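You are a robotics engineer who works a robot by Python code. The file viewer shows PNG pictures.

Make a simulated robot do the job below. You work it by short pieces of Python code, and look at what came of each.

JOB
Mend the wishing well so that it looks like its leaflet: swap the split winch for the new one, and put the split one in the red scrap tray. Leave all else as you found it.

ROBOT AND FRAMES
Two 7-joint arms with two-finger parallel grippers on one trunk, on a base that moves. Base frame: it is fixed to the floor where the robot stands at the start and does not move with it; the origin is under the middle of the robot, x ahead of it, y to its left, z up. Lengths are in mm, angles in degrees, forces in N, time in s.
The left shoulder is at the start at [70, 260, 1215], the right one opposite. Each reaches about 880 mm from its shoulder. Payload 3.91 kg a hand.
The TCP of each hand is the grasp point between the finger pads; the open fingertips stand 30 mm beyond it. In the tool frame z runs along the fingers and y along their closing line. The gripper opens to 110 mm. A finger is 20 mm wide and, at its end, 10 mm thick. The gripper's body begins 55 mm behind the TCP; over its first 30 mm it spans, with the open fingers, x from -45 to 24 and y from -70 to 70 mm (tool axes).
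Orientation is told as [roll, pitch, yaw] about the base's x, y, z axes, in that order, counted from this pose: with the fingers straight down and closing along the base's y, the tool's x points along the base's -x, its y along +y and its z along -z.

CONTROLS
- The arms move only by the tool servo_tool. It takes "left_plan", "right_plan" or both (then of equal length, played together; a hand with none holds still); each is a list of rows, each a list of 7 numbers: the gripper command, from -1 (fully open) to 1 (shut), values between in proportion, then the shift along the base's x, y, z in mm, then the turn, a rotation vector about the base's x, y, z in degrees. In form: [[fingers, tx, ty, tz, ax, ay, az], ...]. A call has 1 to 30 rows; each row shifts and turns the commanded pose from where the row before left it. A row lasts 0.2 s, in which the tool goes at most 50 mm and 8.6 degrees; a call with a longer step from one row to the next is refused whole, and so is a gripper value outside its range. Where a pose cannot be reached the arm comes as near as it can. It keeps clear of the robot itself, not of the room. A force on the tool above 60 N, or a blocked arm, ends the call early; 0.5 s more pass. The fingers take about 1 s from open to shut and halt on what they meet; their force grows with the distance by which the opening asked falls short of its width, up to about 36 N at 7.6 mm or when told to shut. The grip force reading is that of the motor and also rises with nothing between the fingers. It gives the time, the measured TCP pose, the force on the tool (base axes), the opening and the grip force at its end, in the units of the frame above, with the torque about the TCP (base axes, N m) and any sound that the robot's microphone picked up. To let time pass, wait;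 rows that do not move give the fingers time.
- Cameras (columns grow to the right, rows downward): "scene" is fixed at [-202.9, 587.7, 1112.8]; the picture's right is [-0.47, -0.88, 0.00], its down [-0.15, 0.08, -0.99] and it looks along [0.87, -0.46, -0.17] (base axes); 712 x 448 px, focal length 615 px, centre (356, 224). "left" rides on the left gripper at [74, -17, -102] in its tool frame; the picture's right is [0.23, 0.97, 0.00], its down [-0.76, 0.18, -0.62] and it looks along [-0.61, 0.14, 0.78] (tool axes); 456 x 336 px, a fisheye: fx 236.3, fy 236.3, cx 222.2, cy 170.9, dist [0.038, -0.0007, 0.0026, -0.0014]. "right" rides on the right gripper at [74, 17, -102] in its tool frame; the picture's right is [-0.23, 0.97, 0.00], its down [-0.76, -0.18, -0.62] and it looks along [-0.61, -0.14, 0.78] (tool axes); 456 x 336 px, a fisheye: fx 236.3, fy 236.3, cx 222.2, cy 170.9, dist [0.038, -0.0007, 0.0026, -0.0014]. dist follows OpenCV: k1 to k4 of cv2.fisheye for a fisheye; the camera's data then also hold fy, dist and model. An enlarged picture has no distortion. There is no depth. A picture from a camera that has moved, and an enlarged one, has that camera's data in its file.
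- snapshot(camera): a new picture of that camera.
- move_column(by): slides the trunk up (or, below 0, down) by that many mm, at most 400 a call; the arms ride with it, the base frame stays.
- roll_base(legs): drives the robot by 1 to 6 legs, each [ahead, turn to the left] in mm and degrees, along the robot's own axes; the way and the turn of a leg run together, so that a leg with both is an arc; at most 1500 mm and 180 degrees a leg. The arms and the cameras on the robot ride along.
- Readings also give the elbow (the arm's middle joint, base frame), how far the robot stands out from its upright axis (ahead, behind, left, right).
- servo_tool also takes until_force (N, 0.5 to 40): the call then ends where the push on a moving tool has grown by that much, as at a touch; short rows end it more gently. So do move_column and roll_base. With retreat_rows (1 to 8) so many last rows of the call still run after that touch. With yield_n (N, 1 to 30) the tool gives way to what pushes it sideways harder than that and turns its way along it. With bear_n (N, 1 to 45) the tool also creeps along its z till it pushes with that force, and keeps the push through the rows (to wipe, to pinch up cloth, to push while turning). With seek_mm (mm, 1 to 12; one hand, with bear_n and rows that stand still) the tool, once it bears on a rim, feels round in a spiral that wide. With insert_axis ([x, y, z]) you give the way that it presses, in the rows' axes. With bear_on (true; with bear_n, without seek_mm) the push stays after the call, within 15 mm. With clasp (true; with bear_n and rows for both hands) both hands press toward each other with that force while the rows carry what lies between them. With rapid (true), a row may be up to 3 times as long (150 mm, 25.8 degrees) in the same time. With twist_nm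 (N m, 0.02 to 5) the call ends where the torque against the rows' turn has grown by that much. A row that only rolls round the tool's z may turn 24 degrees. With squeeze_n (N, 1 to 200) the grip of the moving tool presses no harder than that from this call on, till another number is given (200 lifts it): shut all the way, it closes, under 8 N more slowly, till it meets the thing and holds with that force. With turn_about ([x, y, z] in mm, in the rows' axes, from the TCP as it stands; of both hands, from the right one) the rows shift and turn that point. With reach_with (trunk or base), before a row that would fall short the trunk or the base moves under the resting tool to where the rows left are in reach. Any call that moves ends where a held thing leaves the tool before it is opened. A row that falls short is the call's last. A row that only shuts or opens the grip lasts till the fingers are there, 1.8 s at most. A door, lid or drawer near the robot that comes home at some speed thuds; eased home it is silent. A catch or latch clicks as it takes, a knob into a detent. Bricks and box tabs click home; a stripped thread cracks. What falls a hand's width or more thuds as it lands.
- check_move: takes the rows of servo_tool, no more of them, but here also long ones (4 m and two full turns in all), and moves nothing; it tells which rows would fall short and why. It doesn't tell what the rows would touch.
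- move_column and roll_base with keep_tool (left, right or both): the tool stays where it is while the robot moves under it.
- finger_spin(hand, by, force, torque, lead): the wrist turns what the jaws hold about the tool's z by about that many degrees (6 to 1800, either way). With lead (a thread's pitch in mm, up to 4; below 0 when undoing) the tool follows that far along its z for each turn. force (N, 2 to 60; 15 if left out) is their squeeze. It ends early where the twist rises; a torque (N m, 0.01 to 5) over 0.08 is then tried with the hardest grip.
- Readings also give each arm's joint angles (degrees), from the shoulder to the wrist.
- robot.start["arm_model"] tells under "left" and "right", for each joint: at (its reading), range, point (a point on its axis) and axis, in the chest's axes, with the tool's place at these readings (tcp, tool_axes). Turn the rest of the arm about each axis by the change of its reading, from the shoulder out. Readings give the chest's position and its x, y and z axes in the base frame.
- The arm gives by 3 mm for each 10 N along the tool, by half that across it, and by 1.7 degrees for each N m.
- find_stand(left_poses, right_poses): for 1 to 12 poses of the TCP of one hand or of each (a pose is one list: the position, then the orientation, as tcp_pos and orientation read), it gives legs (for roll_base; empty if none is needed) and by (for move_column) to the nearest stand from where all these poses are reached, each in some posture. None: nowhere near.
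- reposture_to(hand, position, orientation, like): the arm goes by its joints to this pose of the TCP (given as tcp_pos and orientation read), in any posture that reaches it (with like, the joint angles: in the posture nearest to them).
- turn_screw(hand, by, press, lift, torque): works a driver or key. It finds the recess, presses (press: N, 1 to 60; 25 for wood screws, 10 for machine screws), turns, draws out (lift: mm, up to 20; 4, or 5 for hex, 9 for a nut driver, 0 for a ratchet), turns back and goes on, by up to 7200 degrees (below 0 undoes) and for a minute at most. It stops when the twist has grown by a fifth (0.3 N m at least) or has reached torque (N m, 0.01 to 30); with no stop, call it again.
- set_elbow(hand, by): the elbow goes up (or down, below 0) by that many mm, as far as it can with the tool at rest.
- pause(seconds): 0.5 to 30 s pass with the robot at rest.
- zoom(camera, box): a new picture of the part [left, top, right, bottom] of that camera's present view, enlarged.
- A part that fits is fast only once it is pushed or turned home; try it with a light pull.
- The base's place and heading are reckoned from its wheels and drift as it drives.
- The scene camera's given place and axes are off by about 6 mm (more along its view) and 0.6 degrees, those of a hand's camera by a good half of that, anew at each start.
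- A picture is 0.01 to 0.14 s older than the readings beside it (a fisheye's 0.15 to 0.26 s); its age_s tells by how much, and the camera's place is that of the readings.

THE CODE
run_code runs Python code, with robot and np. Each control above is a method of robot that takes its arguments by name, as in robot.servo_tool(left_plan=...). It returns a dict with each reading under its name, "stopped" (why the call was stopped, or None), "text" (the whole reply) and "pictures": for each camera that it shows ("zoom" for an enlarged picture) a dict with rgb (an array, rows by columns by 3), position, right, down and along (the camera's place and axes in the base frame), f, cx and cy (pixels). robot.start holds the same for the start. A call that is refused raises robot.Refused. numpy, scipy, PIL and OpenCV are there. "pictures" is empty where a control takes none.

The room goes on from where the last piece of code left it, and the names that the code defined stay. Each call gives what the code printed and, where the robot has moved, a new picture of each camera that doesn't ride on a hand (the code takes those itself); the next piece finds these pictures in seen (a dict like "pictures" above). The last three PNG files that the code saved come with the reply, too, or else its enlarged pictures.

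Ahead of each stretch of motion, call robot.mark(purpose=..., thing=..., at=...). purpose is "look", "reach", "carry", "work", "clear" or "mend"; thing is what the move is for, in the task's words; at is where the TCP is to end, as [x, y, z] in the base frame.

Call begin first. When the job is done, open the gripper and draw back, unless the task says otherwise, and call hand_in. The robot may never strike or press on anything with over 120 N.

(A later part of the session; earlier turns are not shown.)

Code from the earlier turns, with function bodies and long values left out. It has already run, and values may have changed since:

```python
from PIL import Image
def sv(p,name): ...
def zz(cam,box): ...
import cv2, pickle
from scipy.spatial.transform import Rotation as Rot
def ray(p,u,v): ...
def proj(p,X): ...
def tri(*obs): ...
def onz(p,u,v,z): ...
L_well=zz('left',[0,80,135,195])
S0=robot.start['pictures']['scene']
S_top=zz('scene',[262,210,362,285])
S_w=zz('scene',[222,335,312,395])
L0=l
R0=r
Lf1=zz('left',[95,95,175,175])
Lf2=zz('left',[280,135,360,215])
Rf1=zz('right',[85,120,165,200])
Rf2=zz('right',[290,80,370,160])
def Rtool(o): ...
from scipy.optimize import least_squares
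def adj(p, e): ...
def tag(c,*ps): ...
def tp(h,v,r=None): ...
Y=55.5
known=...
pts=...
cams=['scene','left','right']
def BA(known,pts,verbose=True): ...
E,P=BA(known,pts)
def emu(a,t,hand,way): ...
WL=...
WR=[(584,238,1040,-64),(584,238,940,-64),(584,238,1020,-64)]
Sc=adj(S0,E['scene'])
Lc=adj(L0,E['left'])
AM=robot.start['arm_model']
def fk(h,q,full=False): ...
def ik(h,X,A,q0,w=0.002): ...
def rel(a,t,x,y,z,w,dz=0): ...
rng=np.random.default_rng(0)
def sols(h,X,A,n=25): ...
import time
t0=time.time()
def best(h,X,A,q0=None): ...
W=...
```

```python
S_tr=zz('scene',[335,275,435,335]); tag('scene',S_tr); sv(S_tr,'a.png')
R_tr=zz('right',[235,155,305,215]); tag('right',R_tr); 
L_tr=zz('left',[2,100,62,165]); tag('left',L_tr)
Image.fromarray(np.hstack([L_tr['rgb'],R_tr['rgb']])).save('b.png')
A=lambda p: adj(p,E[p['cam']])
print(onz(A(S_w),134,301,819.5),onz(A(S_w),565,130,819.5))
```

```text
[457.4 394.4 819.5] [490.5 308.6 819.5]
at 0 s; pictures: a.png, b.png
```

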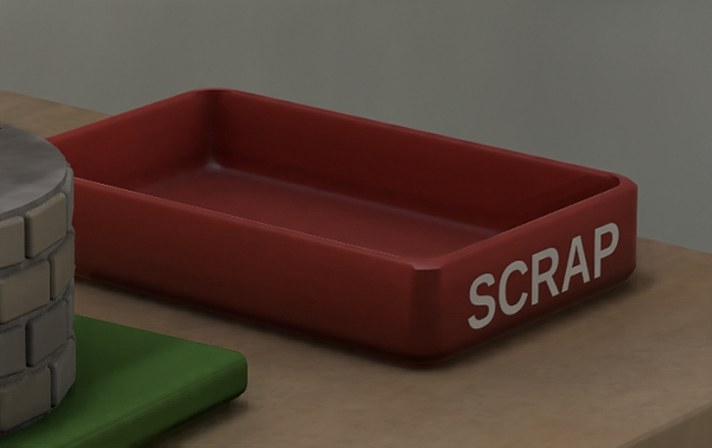

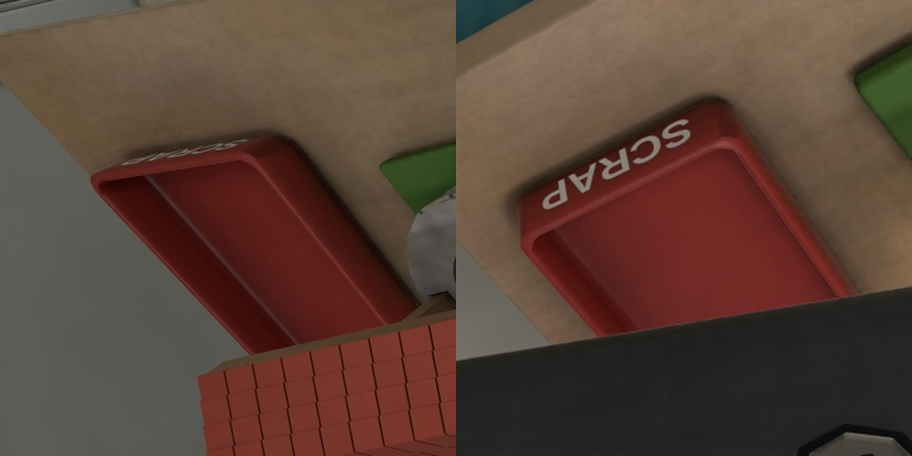

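```python
c1=tri((A(S_tr),425,266),(A(L_tr),258,153),(A(R_tr),279,136)); c2=tri((A(S_tr),636,181),(A(L_tr),93,181),(A(R_tr),67,243)); print(c1,c2)
c3=onz(A(S_tr),205,88,c2[0][2]); print(c3, c3-c2[0], np.degrees(np.arctan2(*(c3-c2[0])[[1,0]])), (c3+c1[0])/2)
W={'hi':(586,239,1030,-64),'well':(586,239,930,-64),'tray20':(635,100,840,20),'tray20hi':(635,100,980,20),'tray-160':(635,100,840,-160),'rack':(473,351,838,-68),'rackhi':(473,351,980,-68)}
for a,t,dz in [(110,16,0),(130,18,0),(150,32,0)]:
    print('---',a,t,dz)
    for h in ('left','right'):
        for n,w in W.items():
            q,e,m=best(h,*rel(a,t,*w,dz)); print(h,n,f"{m:.0f}"+('' if e<1 else f'(X{e:.0f})'),q.round(0))
```

```text
(array([563.6, 115.7, 822.6]), [0.9, 2.0, 1.2]) (array([594.3,  40.2, 823.1]), [0.2, 1.2, 1.3])
[709.8  88.4 823.1] [115.5  48.2   0. ] 22.65155898387458 [636.7  102.05 822.85]
--- 110 16 0
left hi 25 [ 119.    7. -122.   98.  -59.   25.  100.]
left well 25 [ 106.    7. -122.   96.  -59.   13.   98.]
left tray20 7 [  83.  -14. -103.   56.  -76.    1.  165.]
left tray20hi 0 [ 99. -12. -99.  66. -83.  12. 172.]
left tray-160 8 [  88.  -15. -115.   60.  -67.   10.   -8.]
left rack 24 [  94.   29. -123.  114.  -60.   -9.   88.]
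left rackhi 20 [ 117.   30. -124.  124.  -61.    9.   96.]
right hi 7 [ 114.  -16. -115.   71.  -66.   32. -101.]
right well 6 [ 100.  -17. -114.   67.  -68.   19. -104.]
right tray20 0(X20) [ 106.   -9. -147.   91.  -31.   14. -172.]
right tray20hi 0 [ 125.   -7. -147.   97.  -26.   28. -172.]
right tray-160 25 [  93.    3. -121.   84.  -59.    6.  -12.]
right rack 0(X58) [  73.  -23.  -89.   59.  -80.  -17. -106.]
right rackhi 0(X55) [ 98. -23. -95.  70. -78.   9. -92.]
--- 130 18 0
left hi 26 [ 120.    6. -121.  101.  -58.   24.  102.]
left well 25 [ 107.    5. -121.   98.  -59.   12.  100.]
left tray20 5 [  82.  -15. -102.   59.  -78.   -2.  167.]
left tray20hi 0(X7) [ 99. -14. -98.  66. -84.  12. 172.]
left tray-160 7 [  87.  -16. -113.   63.  -69.    8.   -6.]
left rack 24 [  94.   27. -123.  117.  -60.  -10.   90.]
left rackhi 18 [ 117.   28. -123.  126.  -61.    8.   98.]
right hi 10 [ 116.  -13. -115.   80.  -64.   30.  -94.]
right well 10 [ 102.  -13. -115.   77.  -66.   17.  -97.]
right tray20 0(X8) [ 107.   -6. -147.   96.  -31.   11. -172.]
right tray20hi 1 [ 125.   -2. -142.  103.  -32.   24. -171.]
right tray-160 25 [  94.    6. -121.   92.  -59.    3.   -7.]
right rack 0(X46) [  73.  -23.  -90.   61.  -82.  -17. -102.]
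right rackhi 0(X43) [ 98. -23. -94.  72. -80.   9. -88.]
--- 150 32 0
left hi 11 [ 116.  -12. -113.   86.  -63.   28.   93.]
left well 11 [ 102.  -12. -114.   83.  -65.   15.   90.]
left tray20 0(X50) [ 74. -23. -90.  58. -81. -16. 157.]
left tray20hi 0(X46) [ 98. -23. -95.  69. -79.   9. 171.]
left tray-160 0(X50) [ 74. -23. -90.  58. -81. -16. -23.]
left rack 25 [  94.    8. -122.  106.  -59.   -4.   86.]
left rackhi 27 [ 115.    9. -120.  116.  -57.   12.   93.]
right hi 27 [ 121.    6. -120.  106.  -57.   23.  -76.]
right well 26 [ 107.    5. -121.  103.  -58.   10.  -78.]
right tray20 0 [ 104.   20. -140.  114.  -44.   -5. -172.]
right tray20hi 5 [ 121.   25. -131.  123.  -53.   10. -167.]
right tray-160 24 [  95.   27. -123.  113.  -60.   -8.    5.]
right rack 7 [  88.  -16. -112.   78.  -69.    2.  -75.]
right rackhi 9 [ 109.  -14. -110.   89.  -66.   19.  -66.]
at 0 s; pictures: none, as the robot has not moved
```

```python
print(emu(120,16,'right',[(560,225,1050,-55),(586,239,1030,-64),(586,239,940,-64),(586,239,1020,-64),(540,-200,1070,-64)]))
robot.mark(purpose='reach',thing='roof of the wishing well',at=[406,151,1097])
r=robot.roll_base(legs=[[120,16]]); print(r['text']); cur=r
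```

```text
every row is in reach
time: 2.0
left_tcp_pos: [388.5, 588.2, 1091.1]
left_orientation: [-0.1, 0.0, 15.8]
left_wrist_force: [-0.3, 0.7, 0.4]
left_wrist_torque: [0.03, -0.02, 0.0]
left_gripper_width: 109.8
left_grip_force: 0.0
left_joint angles: [-24.0, 126.4, 20.5, 115.4, -67.6, 25.9, 134.8]
left_elbow: [154.8, 607.8, 1416.5]
right_tcp_pos: [407.9, 149.6, 1096.4]
right_orientation: [-0.1, 0.1, 15.9]
right_wrist_force: [0.9, 0.4, -0.2]
right_wrist_torque: [0.0, 0.0, 0.0]
right_gripper_width: 109.8
right_grip_force: 0.1
right_joint angles: [113.9, -8.9, -80.3, 117.2, -83.6, 23.5, -140.6]
right_elbow: [556.0, -38.6, 1370.1]
trunk travel left (down, up): [-725.0, 215.0]
robot x, y, heading: [120.9, 12.5, 15.7]
stands out: [487.0, 284.0, 642.0, 326.0]
chest position: [120.0, 15.8, 1214.5]
chest axes: [[0.9624, 0.2716, 0.0006], [-0.2716, 0.9624, 0.0005], [-0.0004, -0.0007, 1.0]]
at 2 s; pictures: scene
```

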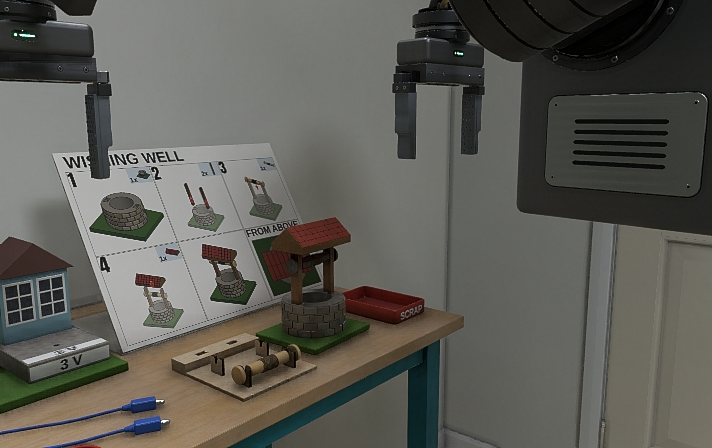

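```python
def snap(c):
    p=robot.snapshot(camera=c)['pictures'][c]; p['cam']=c; p['post']=True; return p
def zz(cam,box):
    p=robot.zoom(camera=cam,box=[float(b) for b in box])['pictures']['zoom']; p['cam']=cam; p['post']=True; return p
def zat(cam,X,half,base=None):
    base=base or snap(cam); u,v=proj(A(base),X); H,W_=base['rgb'].shape[:2]
    hx=half*(W_/H if cam=='scene' else 1)
    return zz(cam,[max(0,u-hx),max(0,v-half),min(W_,u+hx),min(H,v+half)])
L1=snap('left');R1=snap('right')
Image.fromarray(np.hstack([L1['rgb'],R1['rgb']])).resize((1824,672),Image.LANCZOS).save('a.png')
R1a=zat('right',[560,230,880],55,R1); R1b=zat('right',[490,360,815],45,R1); L1a=zat('left',[490,360,815],40,L1); L1b=zat('left',[586,239,900],45,L1)
def grid(ps,name,n=2):
    rows=[np.hstack([p['rgb'] if isinstance(p,dict) else p for p in ps[i:i+n]]) for i in range(0,len(ps),n)]
    Image.fromarray(np.vstack(rows)).save(name)
grid([R1a,R1b,L1a,L1b],'b.png')
S_fr1=zz('scene',[385,75,495,165]); sv(S_fr1,'c.png'); cur1=cur
```

```text
at 2 s; pictures: a.png, b.png, c.png
```

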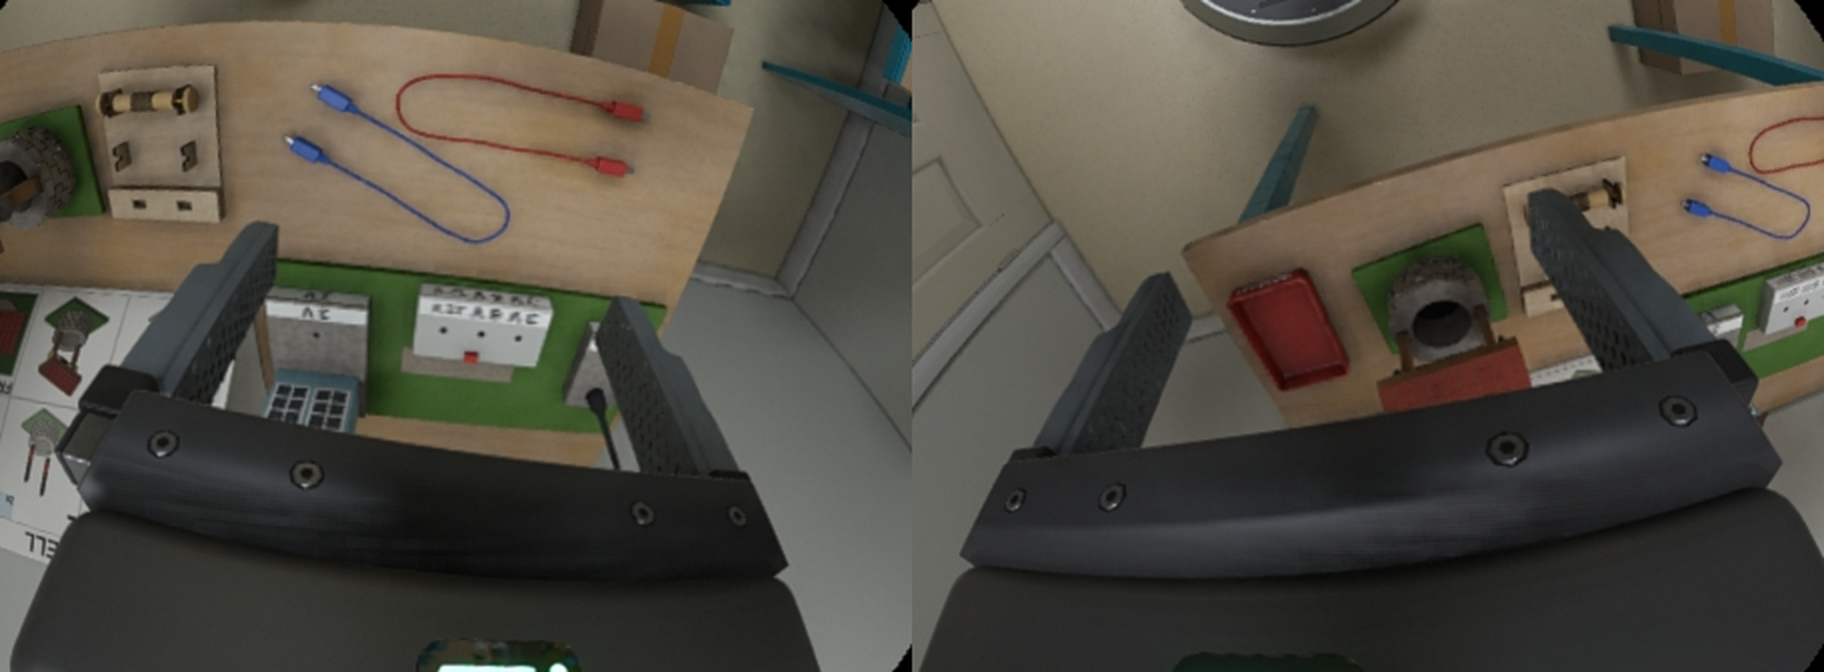

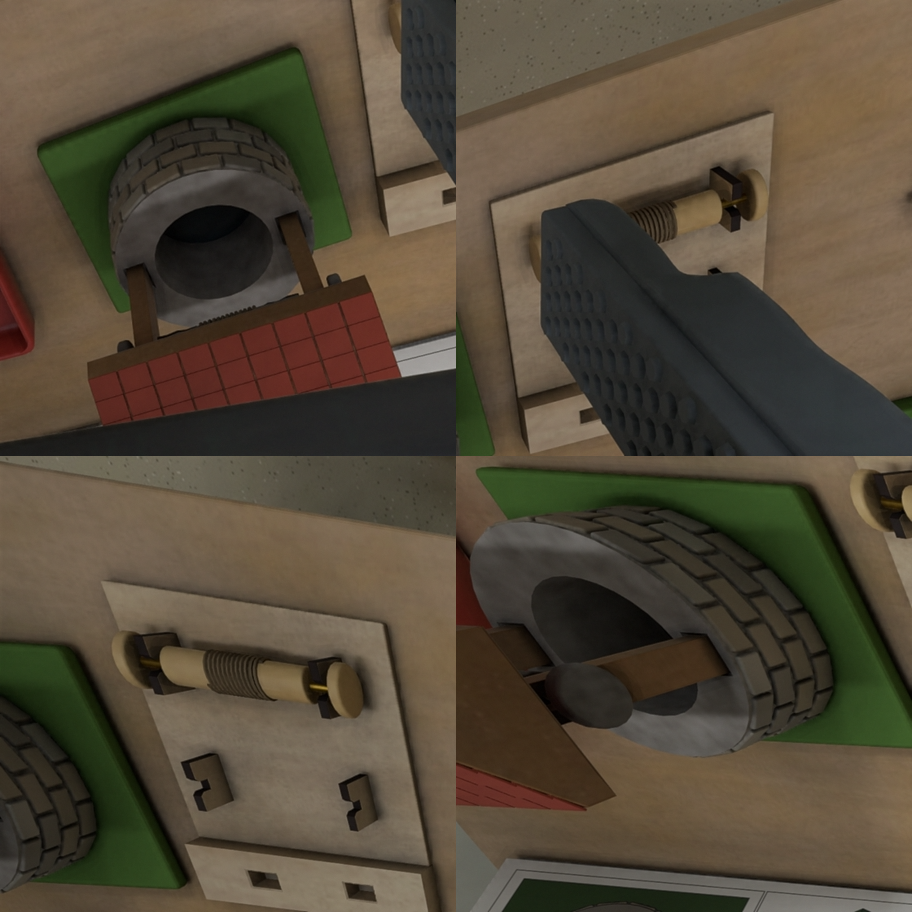

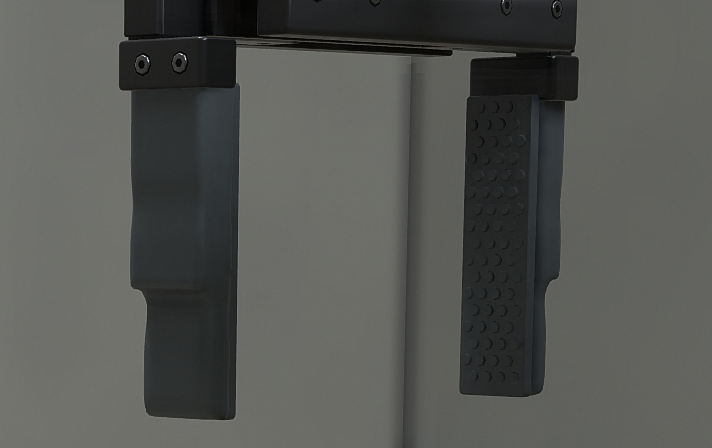

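```python
def pose(h,r=None):
    r=r or cur; return np.array(r[h+'_tcp_pos'],float),Rot.from_euler('xyz',r[h+'_orientation'],degrees=True)
def bez(cp,n=400):
    cp=np.array(cp,float); t=np.linspace(0,1,n)[:,None]; 
    from math import comb
    k=len(cp)-1
    return sum(comb(k,i)*t**i*(1-t)**(k-i)*cp[i] for i in range(k+1))
def ease(n,a=0.3,b=0.3):
    t=(np.arange(n)+.5)/n; v=np.minimum(1,np.minimum(t/a if a else 1,(1-t)/b if b else 1)); v=0.15+0.85*v*np.ones(n)
    return np.r_[0,np.cumsum(v)/v.sum()]
def plan(h,cps,ori=None,g=(-1,-1),n=None,vmax=40,wmax=8,a=.3,b=.3,rw=(0,1),gw=(0,1),start=None):
    p0,r0=start or pose(h); C=bez([p0]+list(cps)); s=np.r_[0,np.cumsum(np.linalg.norm(np.diff(C,axis=0),axis=1))]
    rv=np.zeros(3) if ori is None else (Rot.from_euler('xyz',ori,degrees=True)*r0.inv()).as_rotvec(degrees=True)
    for m in ([n] if n else range(2,31)):
        e=ease(m,a,b); Pp=np.array([np.interp(e*s[-1],s,C[:,i]) for i in range(3)]).T
        f=np.clip((e-rw[0])/(rw[1]-rw[0]),0,1); gg=g[0]+(g[1]-g[0])*np.clip((e-gw[0])/(gw[1]-gw[0]),0,1)
        dP=np.diff(Pp,axis=0); dR=np.diff(f)[:,None]*rv
        if np.linalg.norm(dP,axis=1).max()<=vmax and np.linalg.norm(dR,axis=1).max()<=wmax: break
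    return [[float(gg[i+1]),*map(float,dP[i]),*map(float,dR[i])] for i in range(m)]
def G(w): return 1-2*w/110
def show(r,hs=('left','right')):
    print('t',r['time'],'stopped',r['stopped'])
    for h in hs: print(h,r[h+'_tcp_pos'],r[h+'_orientation'],'F',r[h+'_wrist_force'],'T',r[h+'_wrist_torque'],'w',r[h+'_gripper_width'],r[h+'_grip_force'],'q',r[h+'_joint angles'])
    ex=[l for l in r['text'].split('\n') if not any(l.startswith(k) for k in ('left_','right_','time','trunk','robot x','stands','chest'))]
    print(ex,'chest',r['chest position'])
def go(**k):
    global cur
    cur=robot.servo_tool(**k); show(cur,[h for h in ('left','right') if h+'_plan' in k]); return cur
rows=plan('right',[(560,226,1096),(586,239,1060),(586,239,1010)],ori=[0,0,-64],rw=(0,.92))
print(len(rows),robot.check_move(right_plan=rows)['text'])
robot.mark(purpose='reach',thing='roof of the wishing well',at=[586,239,1010])
go(right_plan=rows); cur2=cur
R2=snap('right'); R2a=zat('right',[586,239,950],75,R2); R2b=zat('right',[563,287,945],45,R2)
Image.fromarray(R2['rgb']).resize((912,672),Image.LANCZOS).save('a.png'); grid([R2a,R2b],'b.png')
S2=zz('scene',[255,150,375,250]); sv(S2,'c.png')
```

```text
15 every row is in reach
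t 5.5 stopped None
right [586.5, 239.5, 1010.5] [0.1, 0.2, -64.0] F [0.7, -0.4, -0.2] T [-0.02, 0.05, -0.01] w 109.8 0.0 q [109.9, -15.6, -110.7, 72.7, -70.3, 25.8, -100.9]
["right joints allow a turn about the tool's z of: [280.0, -80.0]"] chest [120.5, 16.2, 1215.4]
at 6 s; pictures: scene, a.png, b.png, c.png
```

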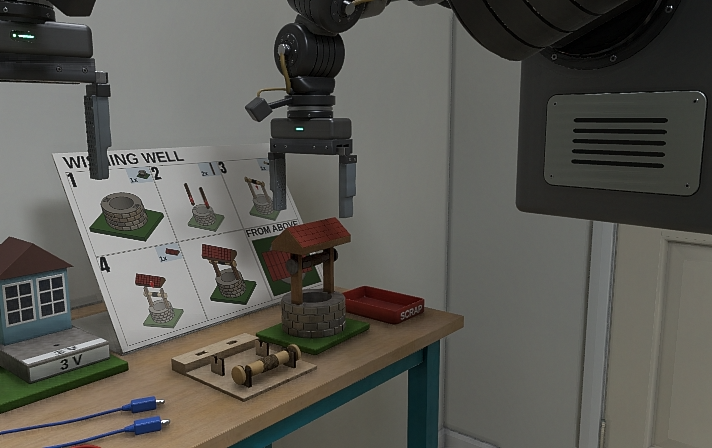

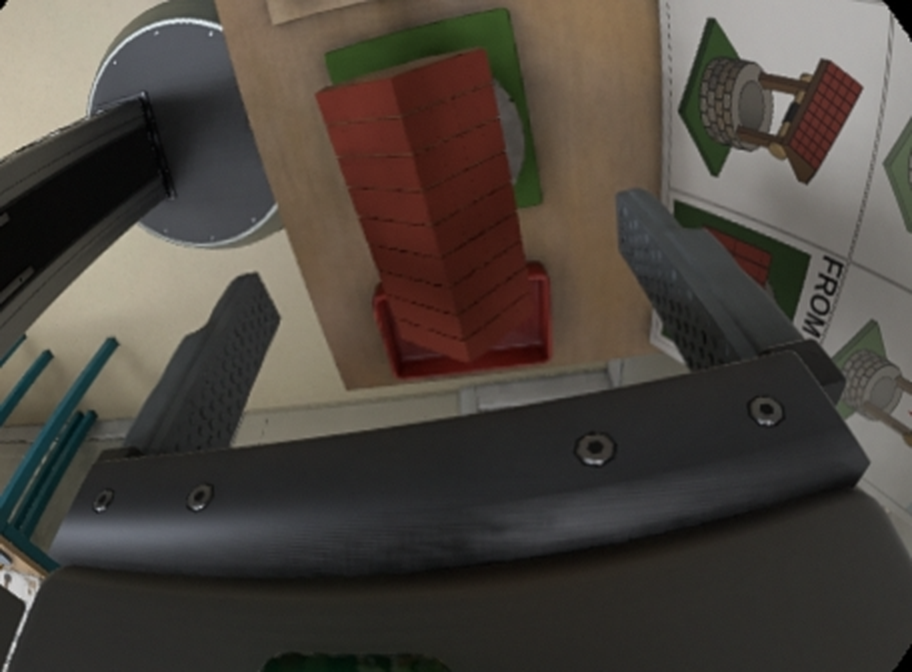

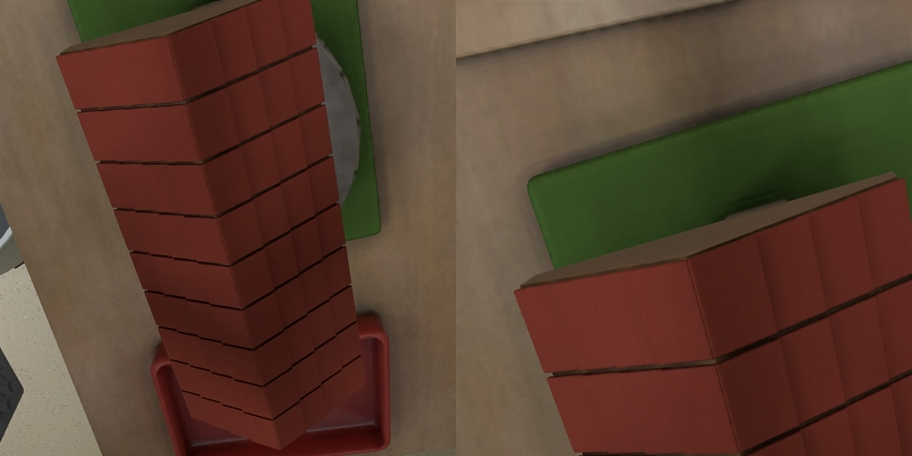

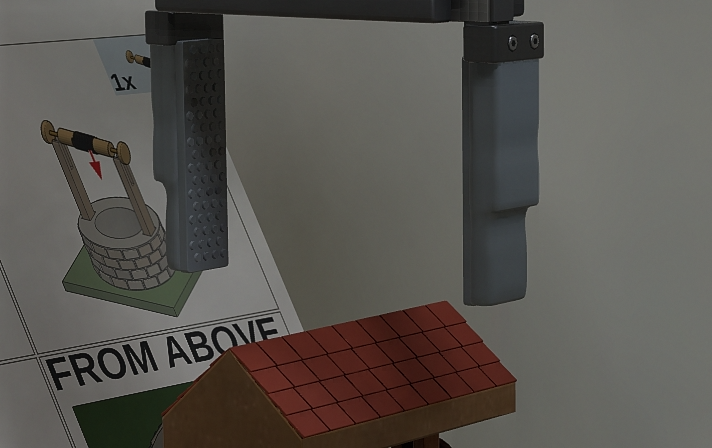

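```python
def adj2(p,x):
    i=cams.index(p['cam']); q=dict(p)
    if p['cam']!='scene' and not p.get('post'):
        Rz=Rot.from_euler('z',x[20],degrees=True).as_matrix()
        q['position']=Rz@np.array(p['position'])+[x[18],x[19],0]
        for k in ('right','down','along'): q[k]=Rz@np.array(p[k])
    q=adj(q,x[6*i:6*i+6]); s=1+x[21+i]/100
    q['f']=p['f']*s
    if 'fy' in p: q['fy']=p['fy']*s
    return q
NP=24
def BA2(known,pts,verbose=True,fs=0.5):
    names=list(pts); X0=np.array([tri(*pts[n])[0] for n in names])
    sig=np.r_[[5,5,8,.5,.5,.5],[2.5,2.5,6,.3,.3,.3]*2,[4,4,.4],[fs]*3]
    allp={id(o[0]):o[0] for o in known}; allp.update({id(o[0]):o[0] for n in names for o in pts[n]})
    def res(x):
        Q={k:adj2(p,x) for k,p in allp.items()}; Pn=x[NP:].reshape(-1,3); out=list(x[:NP]/sig)
        for p,u,v,X in known:
            q=Q[id(p)]; d=np.linalg.norm(X-q['position'])
            out+=list((proj(q,X)-[u,v])*d/p['f']/0.5)
        for n,X in zip(names,Pn):
            for p,u,v in pts[n]:
                q=Q[id(p)]; d=np.linalg.norm(X-q['position']); s=np.hypot(1.2,0.35*p['f']/d)
                out+=list((proj(q,X)-[u,v])/s)
        return np.array(out)
    s=least_squares(res,np.r_[np.zeros(NP),X0.ravel()],loss='soft_l1'); x=s.x
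    Pn=dict(zip(names,x[NP:].reshape(-1,3)))
    if verbose:
        print(x[:18].reshape(3,6).round(2),x[18:NP].round(2),'cost',s.cost)
        for n in names: print(n,Pn[n].round(1),[ (proj(adj2(p,x),Pn[n])-[u,v]).round(0).tolist() for p,u,v in pts[n]])
        print([(p['cam'][0],(proj(adj2(p,x),X)-[u,v]).round(0).tolist()) for p,u,v,X in known])
    return x[:NP],Pn
known=known[:8]+[(S_fr1,235,418,tp('right',[10,Y,30],cur1)),(S_fr1,524,397,tp('right',[10,-Y,30],cur1)),(S_fr1,460,393,tp('right',[-10,-Y,30],cur1)),
 (S2,191,272,tp('right',[10,Y,30],cur2)),(S2,229,266,tp('right',[-10,Y,30],cur2)),(S2,464,305,tp('right',[10,-Y,30],cur2))]
# fingertips seen by the hand cameras do not depend on the drive
for p in (Lf1,Lf2,Rf1,Rf2): p['post']=True
pts['eaveL']+=[(R1a,372,291),(R2b,59,291)]; pts['eaveR']+=[(R1a,88,379)]
pts['ridgeL']=[(S_top,209,104),(L_well,281,330),(R2b,234,259)]; pts['ridgeR']+=[(R2a,279,449)]
pts['beaveL']=[(S_top,115,197),(R2b,449,181),(L1b,130,354)]
pts['ebotL']=[(S_top,301,269),(R1a,364,277)]; pts['ebotR']=[(S_top,586,190),(R1a,88,361)]
pts['bebotL']=[(S_top,118,240),(L1b,159,340),(R2b,437,173)]
pts['rack1']+=[(R1b,317,114),(L1a,386,167)]; pts['rack2']+=[(R1b,35,203),(L1a,103,126)]
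pts['sock1']+=[(L1a,360,435)]; pts['sock2']+=[(L1a,264,423)]
pts['green1']+=[(R1a,299,52),(R2b,72,183)]; pts['green2']+=[(R1a,39,153)]
pts.pop('coil'); pts['discL']+=[(L1a,348,235)]
pts['oldL']=[(S_top,234,338),(L1b,132,240)]
XC,P=BA2(known,pts)
A=lambda p: adj2(p,XC)
def hd(d): return np.degrees(np.arctan2(-d[0],d[1]))
for a,b in (('eaveL','eaveR'),('ridgeL','ridgeR'),('ebotL','ebotR'),('green1','green2'),('rack1','rack2'),('sock1','sock2')): print(a,hd(P[a]-P[b]).round(2),np.linalg.norm(P[a]-P[b]).round(1),((P[a]+P[b])/2).round(1))
print((P['beaveL']+P['eaveR'])/2,(P['bebotL']+P['ebotR'])/2,np.linalg.norm(P['beaveL']-P['eaveL']))
```

```text
[[-1.8  -0.1   3.6  -0.02 -0.02  0.26]
 [-0.93 -4.25  0.73  0.17  0.07 -0.37]
 [ 2.32  0.45 11.71 -0.72  0.16  0.21]] [ 0.37 -1.91 -0.06  0.01 -0.12 -0.34] cost 34.12015688251978
rack1 [429.7 395.5 804.1] [[-2.0, -0.0], [1.0, -0.0], [-0.0, 0.0], [-0.0, -3.0], [-4.0, 1.0]]
rack2 [474.2 285.4 803.6] [[-0.0, 2.0], [-0.0, 1.0], [0.0, 1.0], [1.0, 0.0], [-1.0, -0.0]]
table [555.8 -10.4 797.3] [[-0.0, -0.0], [0.0, -1.0], [-0.0, 3.0]]
green1 [511.1 270.8 808.9] [[1.0, 0.0], [-2.0, 0.0], [-1.0, 1.0], [0.0, -3.0]]
green2 [566.4 156.6 810.9] [[0.0, 1.0], [-1.0, 0.0], [1.0, 2.0], [0.0, 0.0]]
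eaveL [538.5 273.3 943.1] [[2.0, -0.0], [-1.0, 3.0], [-0.0, -0.0], [1.0, -2.0]]
eaveR [587.2 176.5 942.7] [[0.0, 1.0], [-0.0, -0.0], [1.0, 1.0]]
ridgeL [564.3 285.9 967.8] [[-4.0, -0.0], [1.0, -1.0], [-1.0, 3.0]]
ridgeR [611.2 189.9 967.6] [[-1.0, 0.0], [-0.0, -1.0], [0.0, 1.0]]
sock1 [557.6 409.5 815.7] [[0.0, 0.0], [0.0, -1.0], [0.0, 0.0], [-0.0, 1.0]]
sock2 [575.4 363.8 816. ] [[0.0, -0.0], [0.0, -0.0], [-0.0, 0.0]]
blk [559.4 447.3 815.3] [[0.0, -0.0], [1.0, 0.0], [-0.0, 0.0]]
discL [459.3 392.8 819.6] [[1.0, -0.0], [-0.0, -0.0], [1.0, 0.0]]
beaveL [590.1 298.3 943.1] [[1.0, -0.0], [0.0, -0.0], [0.0, -0.0]]
ebotL [540.2 273.6 933.2] [[-0.0, -0.0], [-0.0, -0.0]]
ebotR [587.1 177.  933. ] [[1.0, 1.0], [1.0, 1.0]]
bebotL [589.2 298.3 933.1] [[0.0, 0.0], [-0.0, -0.0], [0.0, -0.0]]
oldL [567.7 278.1 912.5] [[3.0, -2.0], [1.0, 0.0]]
[('l', [1.0, -6.0]), ('l', [-1.0, 1.0]), ('l', [3.0, -2.0]), ('l', [-3.0, 2.0]), ('r', [1.0, -4.0]), ('r', [2.0, 0.0]), ('r', [-1.0, -0.0]), ('r', [-3.0, 3.0]), ('s', [1.0, 1.0]), ('s', [-0.0, -0.0]), ('s', [-1.0, 1.0]), ('s', [-3.0, 0.0]), ('s', [0.0, -1.0]), ('s', [-4.0, -1.0])]
eaveL 26.73 108.3 [562.9 224.9 942.9]
ridgeL 26.04 106.8 [587.8 237.9 967.7]
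ebotL 25.92 107.4 [563.7 225.3 933.1]
green1 25.85 126.8 [538.8 213.7 809.9]
rack1 22.01 118.7 [452.  340.4 803.8]
sock1 21.26 49.1 [566.5 386.6 815.9]
[588.67928202 237.40636812 942.88909316] [588.14180252 237.67187992 933.03046927] 57.34892507436243
at 6 s; pictures: none, as the robot has not moved
```

```python
robot.mark(purpose='reach',thing='roof of the wishing well',at=[588.1,237.7,943])
rows=plan('right',[(588.1,237.7,985),(588.1,237.7,943)],ori=[0,0,-64],g=(-1,G(68)),vmax=18)
go(right_plan=rows); cur3=cur
R3=snap('right'); R3a=zat('right',[588,238,943],85,R3)
S3=zz('scene',[262,195,372,285]); sv(S3,'b.png')
im=R3a['rgb'].copy()
def mk(p,Xs,im=None,col=(0,255,255)):
    im=p['rgb'].copy() if im is None else im
    for X in Xs:
        u,v=proj(A(p),X); cv2.circle(im,(int(round(u*16)),int(round(v*16))),32,col,1,cv2.LINE_AA,4)
    return im
R3b=zat('right',[588,238,943],140,R3)
Xs=[P[k] for k in ('eaveL','eaveR','ridgeL','ridgeR','beaveL')]
grid([mk(R3a,Xs),mk(R3b,Xs)],'a.png')
```

```text
t 7.0 stopped None
right [587.4, 238.6, 943.2] [0.1, -0.1, -64.1] F [-0.3, 0.2, -0.5] T [0.03, -0.03, 0.04] w 67.7 0.0 q [102.7, -16.4, -114.7, 71.6, -66.6, 20.2, -100.6]
["right joints allow a turn about the tool's z of: [280.0, -80.0]"] chest [120.4, 16.3, 1215.4]
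at 7 s; pictures: scene, b.png, a.png
```

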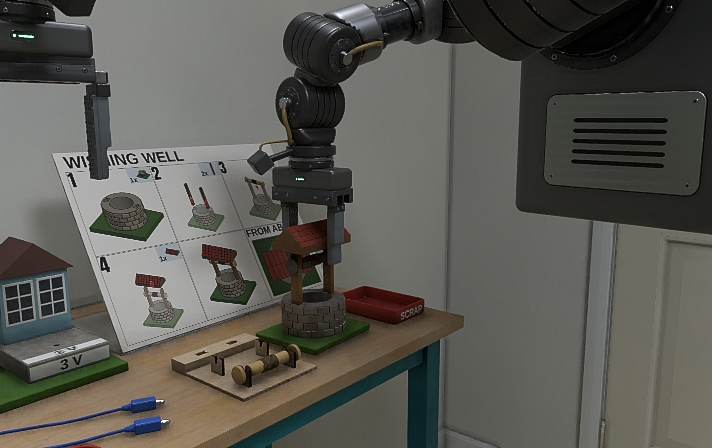

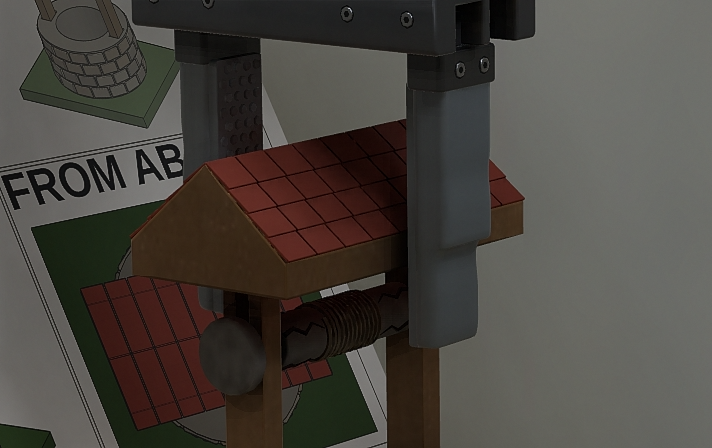

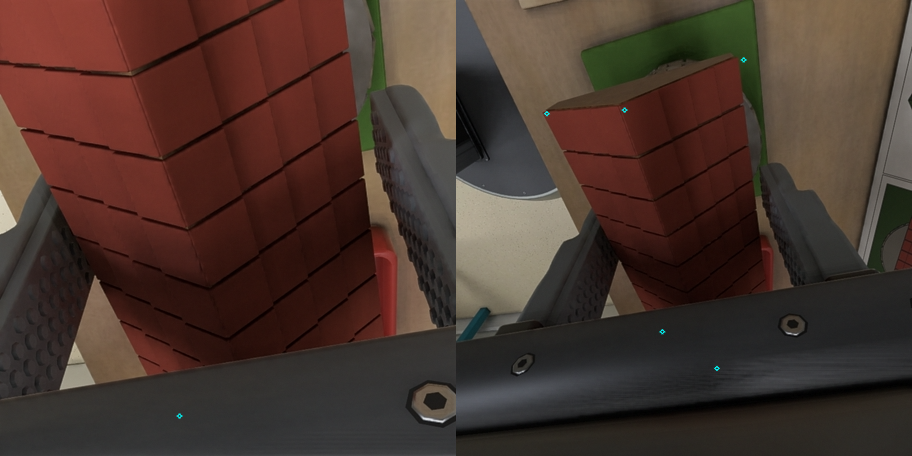

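```python
R3c=zat('right',P['eaveL'],32,R3); R3d=zat('right',P['ridgeL'],32,R3); R3e=zat('right',P['beaveL'],32,R3); R3f=zat('right',tp('right',[10,34.3,25],cur3),32,R3)
grid([mk(R3c,Xs),mk(R3d,Xs),mk(R3e,Xs),mk(R3f,[tp('right',[x,34.35,30],cur3) for x in (10,-10)])],'a.png')
Image.fromarray(mk(S3,Xs+[tp('right',[x,y,30],cur3) for x in (10,-10) for y in (34.35,-34.35)])).save('b.png')
```

```text
at 7 s; pictures: a.png, b.png
```

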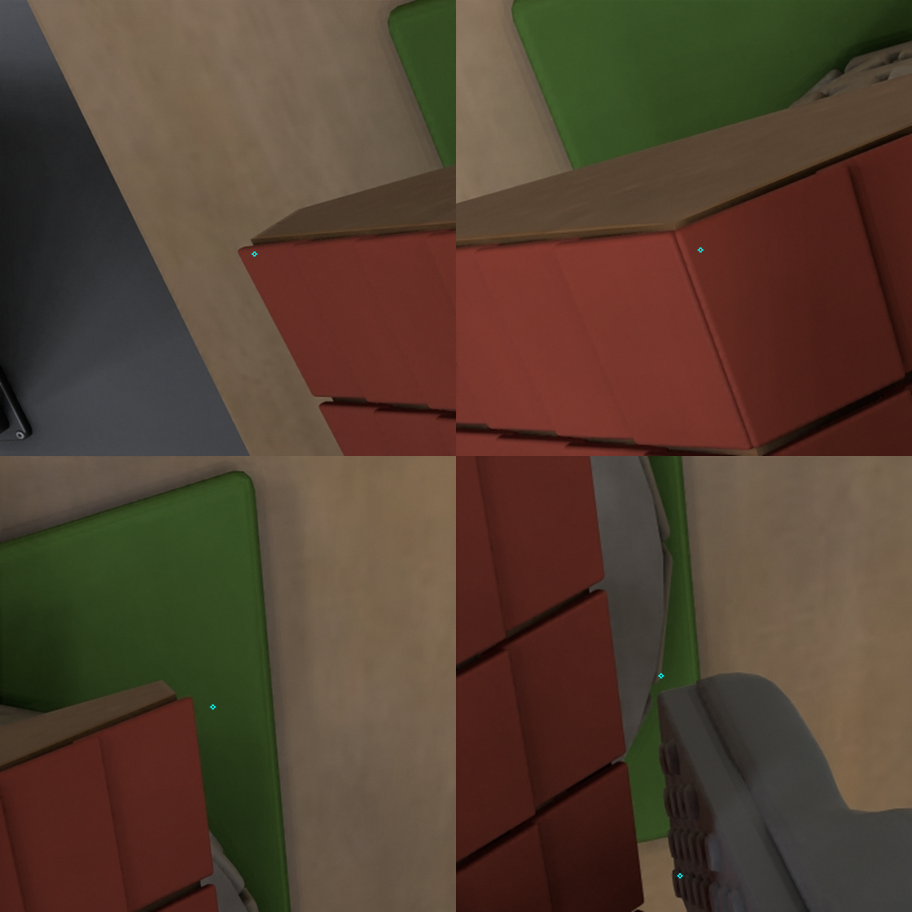

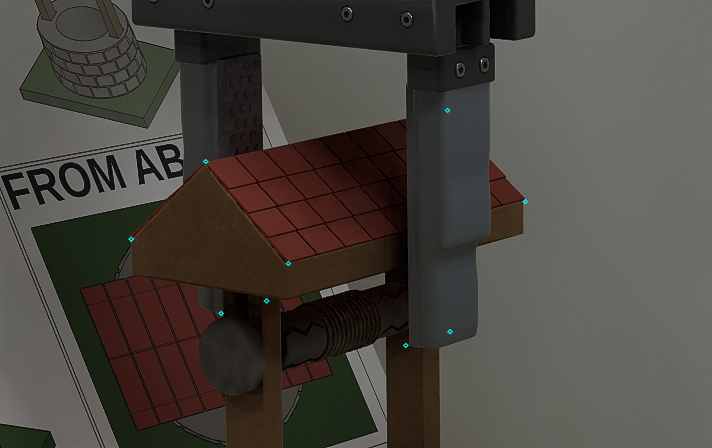

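```python
pts['eaveL']+=[(R3c,238,249)]; pts['ridgeL']+=[(R3d,221,233)]; pts['beaveL']+=[(R3e,193,242)]; pts['green1']+=[(R3c,388,14)]
known+=[(R3f,202,234,tp('right',[10,34.35,29.5],cur3)),(S3,409,346,tp('right',[10,-34.35,30],cur3))]
XC,P=BA2(known,pts)
def tool(h,X,r=None):
    r=r or cur; return Rtool(r[h+'_orientation']).T@(np.array(X)-r[h+'_tcp_pos'])
for k in ('eaveL','beaveL','ridgeL','ridgeR','eaveR'): print(k,tool('right',P[k]).round(1))
for p,u,v,z in ((R3c,238,249,943.1),(R3e,193,242,943.1),(R3d,221,233,967.7),(R3f,149,132,943.1),(R3f,170,303,943.1),(R3a,20,130,943.1),(R3a,47,181,943.1),(R3a,100,281,943.1),(R3a,365,179,943.1),(R3a,371,234,943.1),(R3a,228,339,967.7),(R3a,211,288,967.7)):
    print(tool('right',onz(A(p),u,v,z)).round(1))
```

```text
[[-1.2  -0.21  4.28 -0.03 -0.06  0.24]
 [-0.97 -3.93  0.73  0.29  0.11 -0.39]
 [ 3.04  0.15 13.39 -0.81 -0.02  0.11]] [ 0.76 -2.38 -0.02 -0.02 -0.2  -1.47] cost 45.269258205975206
rack1 [429.2 395.3 804.4] [[-2.0, -0.0], [1.0, -0.0], [-0.0, 0.0], [-0.0, -2.0], [-4.0, 1.0]]
rack2 [473.7 285.4 803.9] [[0.0, 2.0], [0.0, 1.0], [0.0, 1.0], [1.0, 1.0], [-1.0, -1.0]]
table [556.1 -11.  797. ] [[0.0, 0.0], [0.0, -1.0], [0.0, 3.0]]
green1 [510.3 270.9 809.4] [[2.0, 0.0], [-2.0, -0.0], [0.0, 1.0], [-2.0, -2.0], [3.0, 0.0]]
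green2 [566.5 156.4 810.9] [[1.0, 1.0], [-2.0, 0.0], [1.0, 2.0], [2.0, 1.0]]
eaveL [538.4 273.4 943.3] [[2.0, -0.0], [-0.0, 3.0], [-1.0, -0.0], [-2.0, -3.0], [3.0, 0.0]]
eaveR [587.6 176.4 942.7] [[0.0, 1.0], [-0.0, 0.0], [1.0, 0.0]]
ridgeL [564.1 286.  967.9] [[-5.0, -0.0], [1.0, -1.0], [-5.0, -0.0], [4.0, 7.0]]
ridgeR [611.4 190.  967.6] [[-1.0, 0.0], [-0.0, -1.0], [-0.0, 1.0]]
sock1 [556.8 409.6 816.1] [[0.0, -0.0], [1.0, -1.0], [-0.0, 0.0], [-0.0, 1.0]]
sock2 [574.7 363.8 816.3] [[0.0, -0.0], [0.0, -0.0], [0.0, 0.0]]
blk [558.5 447.3 815.7] [[0.0, -0.0], [1.0, -0.0], [-0.0, 0.0]]
discL [458.8 392.7 819.9] [[1.0, -1.0], [-0.0, -0.0], [1.0, 0.0]]
beaveL [589.8 298.3 943.1] [[1.0, -0.0], [-3.0, -2.0], [0.0, -0.0], [12.0, 2.0]]
ebotL [539.9 273.7 933.3] [[-1.0, -1.0], [-0.0, -1.0]]
ebotR [587.6 176.8 933. ] [[1.0, 1.0], [1.0, 1.0]]
bebotL [589.2 298.3 933. ] [[0.0, 0.0], [-0.0, 0.0], [-0.0, 0.0]]
oldL [567.4 278.1 912.6] [[3.0, -2.0], [1.0, 0.0]]
[('l', [1.0, -6.0]), ('l', [-1.0, 1.0]), ('l', [2.0, -1.0]), ('l', [-3.0, 3.0]), ('r', [-1.0, -3.0]), ('r', [1.0, 1.0]), ('r', [-2.0, 0.0]), ('r', [-4.0, 4.0]), ('s', [1.0, 1.0]), ('s', [0.0, -0.0]), ('s', [-1.0, 1.0]), ('s', [-3.0, 0.0]), ('s', [0.0, -1.0]), ('s', [-4.0, -1.0]), ('r', [2.0, -12.0]), ('s', [-4.0, -1.0])]
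eaveL [ 52.7 -28.9  -0.2]
beaveL [52.6 28.3  0. ]
ridgeL [ 52.8  -0.2 -24.8]
ridgeR [-54.3   0.4 -24.3]
eaveR [-56.1 -27.    0.6]
[ 52.7 -29.2  -0. ]
[52.9 27.5  0.1]
[ 53.   -0.3 -24.6]
[29.6 27.6  0.1]
[18.  27.7  0.1]
[ 29.2 -29.3  -0. ]
[ 18.7 -29.2   0. ]
[ -6.4 -29.    0.1]
[ 5.7 27.9  0.1]
[-7.1 27.9  0.2]
[ -4.6  -0.2 -24.5]
[  7.2   0.  -24.5]
at 7 s; pictures: none, as the robot has not moved
```

```python
S_base3=zz('scene',[250,280,380,362])
robot.mark(purpose='reach',thing='roof of the wishing well',at=[587,238.4,943])
go(right_plan=[[G(60),-0.45,-0.22,0,0,0,0],[1,0,0,0,0,0,0]],squeeze_n=25); cur4=cur
S4=zz('scene',[262,195,372,285]); R4=snap('right'); R4b=zat('right',[588,238,943],140,R4); S_base4=zz('scene',[250,280,380,362])
if 50<cur['right_gripper_width']<60:
    robot.mark(purpose='work',thing='roof of the wishing well',at=[587,238.4,948])
    go(right_plan=[[1,0,0,1.5,0,0,0],[1,0,0,1.75,0,0,0],[1,0,0,1.75,0,0,0]],until_force=14)
S5=zz('scene',[262,195,372,285]); S_base5=zz('scene',[250,280,380,362])
grid([S4,S5,S_base4,S_base5],'a.png')
```

```text
t 8.6 stopped None
right [585.8, 237.8, 943.0] [0.0, -0.2, -64.0] F [-0.4, 0.7, -0.6] T [0.05, 0.02, -0.01] w 56.0 21.5 q [102.8, -16.6, -114.7, 71.4, -66.7, 20.4, -100.7]
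["right joints allow a turn about the tool's z of: [280.0, -80.0]"] chest [120.6, 16.3, 1215.4]
t 9.6 stopped None
right [587.3, 237.5, 947.5] [0.0, -0.2, -64.0] F [-0.3, -1.0, -0.4] T [0.0, -0.01, 0.01] w 56.0 22.1 q [103.3, -16.6, -114.4, 71.5, -67.0, 20.8, -100.6]
["right joints allow a turn about the tool's z of: [280.0, -80.0]"] chest [120.6, 16.3, 1215.4]
at 10 s; pictures: scene, a.png
```

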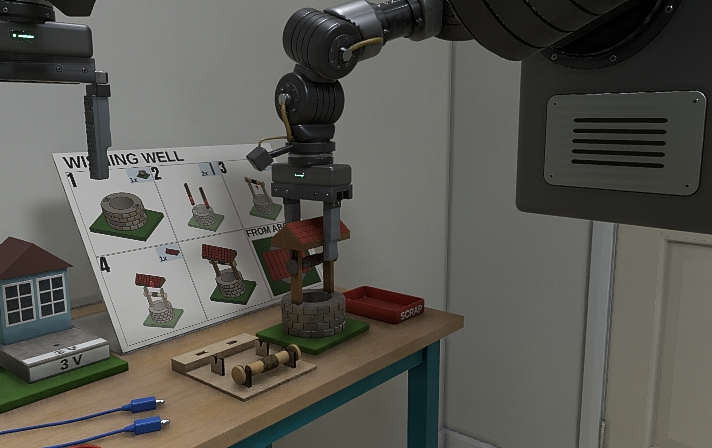

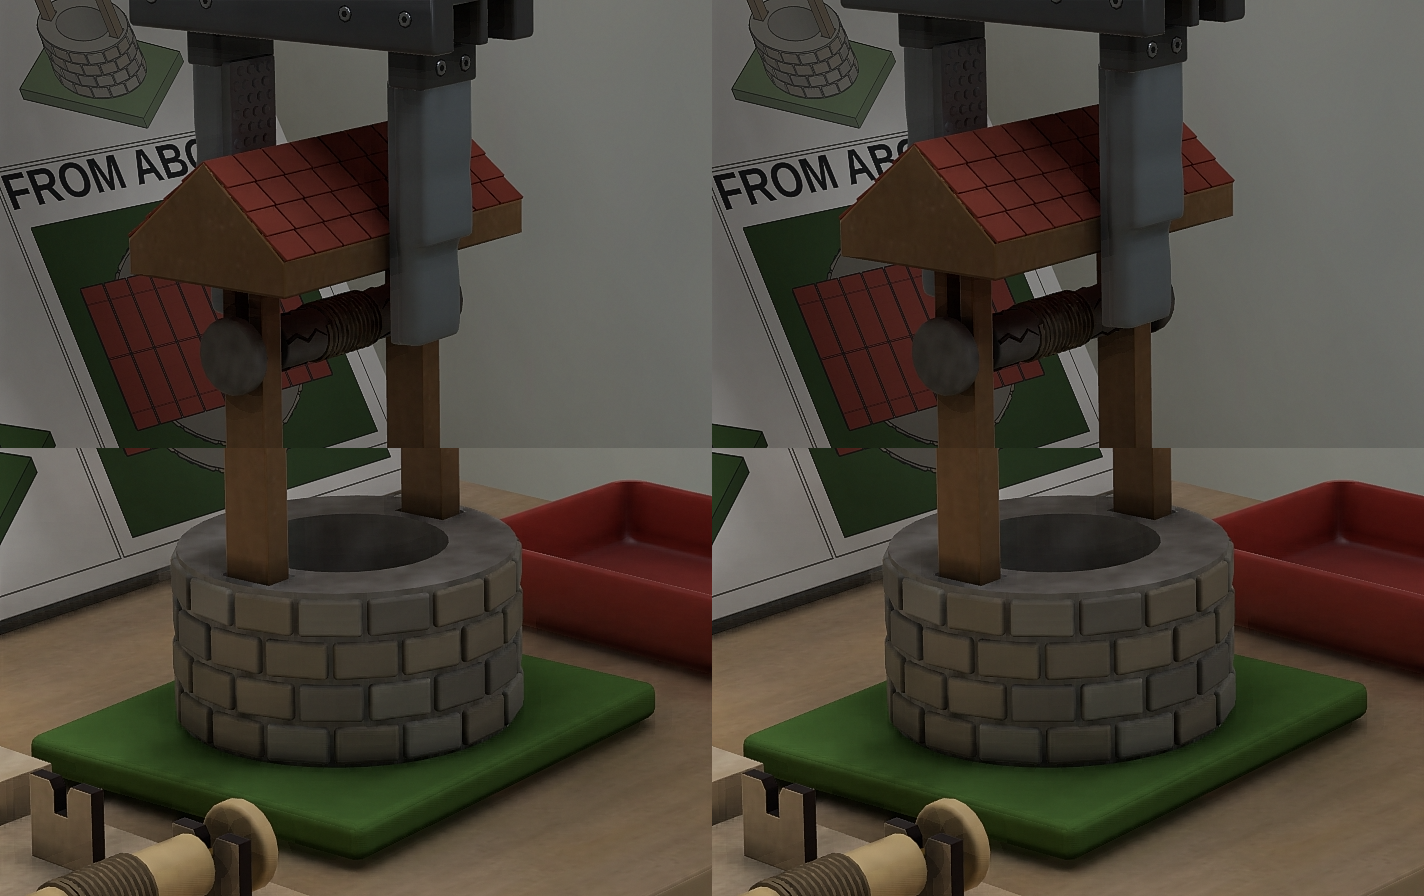

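```python
for uv in [(75,116),(100,163),(40,150),(5,190)]: print(uv,onz(A(R1),*uv,0))
for uv in [(170,205),(125,165),(30,66)]: print(uv,onz(A(R0),*uv,0))
p0,r0=pose('right')
up=[[1,0,0,6,0,0,0],[1,0,0,12,0,0,0],[1,0,0,16,0,0,0]]
st_=(p0+[0,0,34],r0)
side=plan('right',[p0+[0,0,100],(575,120,1050),(560,-150,1050)],g=(1,1),start=st_,a=.2,vmax=45)
print(len(side),np.round(side,0)[:,1:4].tolist())
print(robot.check_move(right_plan=up+side)['text'])
```

```text
(75, 116) [ 908.7 -744.3    0. ]
(100, 163) [1277.1 -661.7    0. ]
(40, 150) [ 1168.7 -1170.2     0. ]
(5, 190) [ 1647.3 -1946.6     0. ]
(170, 205) [1434.9 -625.6    0. ]
(125, 165) [ 994.9 -790.8    0. ]
(30, 66) [  138.5 -1097.1     0. ]
12 [[-0.0, -2.0, 14.0], [-2.0, -18.0, 23.0], [-4.0, -40.0, 16.0], [-3.0, -43.0, 7.0], [-3.0, -44.0, 4.0], [-3.0, -44.0, 2.0], [-3.0, -44.0, 1.0], [-3.0, -44.0, 1.0], [-3.0, -43.0, 0.0], [-2.0, -32.0, 0.0], [-1.0, -22.0, 0.0], [-1.0, -12.0, 0.0]]
every row is in reach
at 10 s; pictures: scene
```

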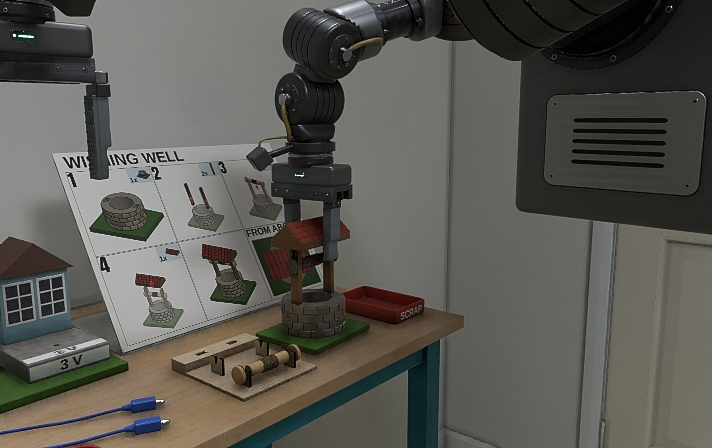

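```python
robot.mark(purpose='carry',thing='roof of the wishing well',at=[560,-150,1050])
go(right_plan=[[1,0,0,4,0,0,0],[1,0,0,6,0,0,0],[1,0,0,8,0,0,0]]); cur6=cur
S6=zz('scene',[262,195,372,285]); sv(S6,'a.png')
```

```text
t 10.6 stopped None
right [587.7, 237.7, 966.1] [0.0, -0.2, -64.1] F [1.0, 0.2, -0.6] T [0.03, 0.0, -0.03] w 56.0 21.8 q [105.2, -16.1, -113.3, 72.2, -68.0, 22.1, -100.6]
["right joints allow a turn about the tool's z of: [280.0, -80.0]"] chest [120.6, 16.3, 1215.3]
at 11 s; pictures: scene, a.png
```

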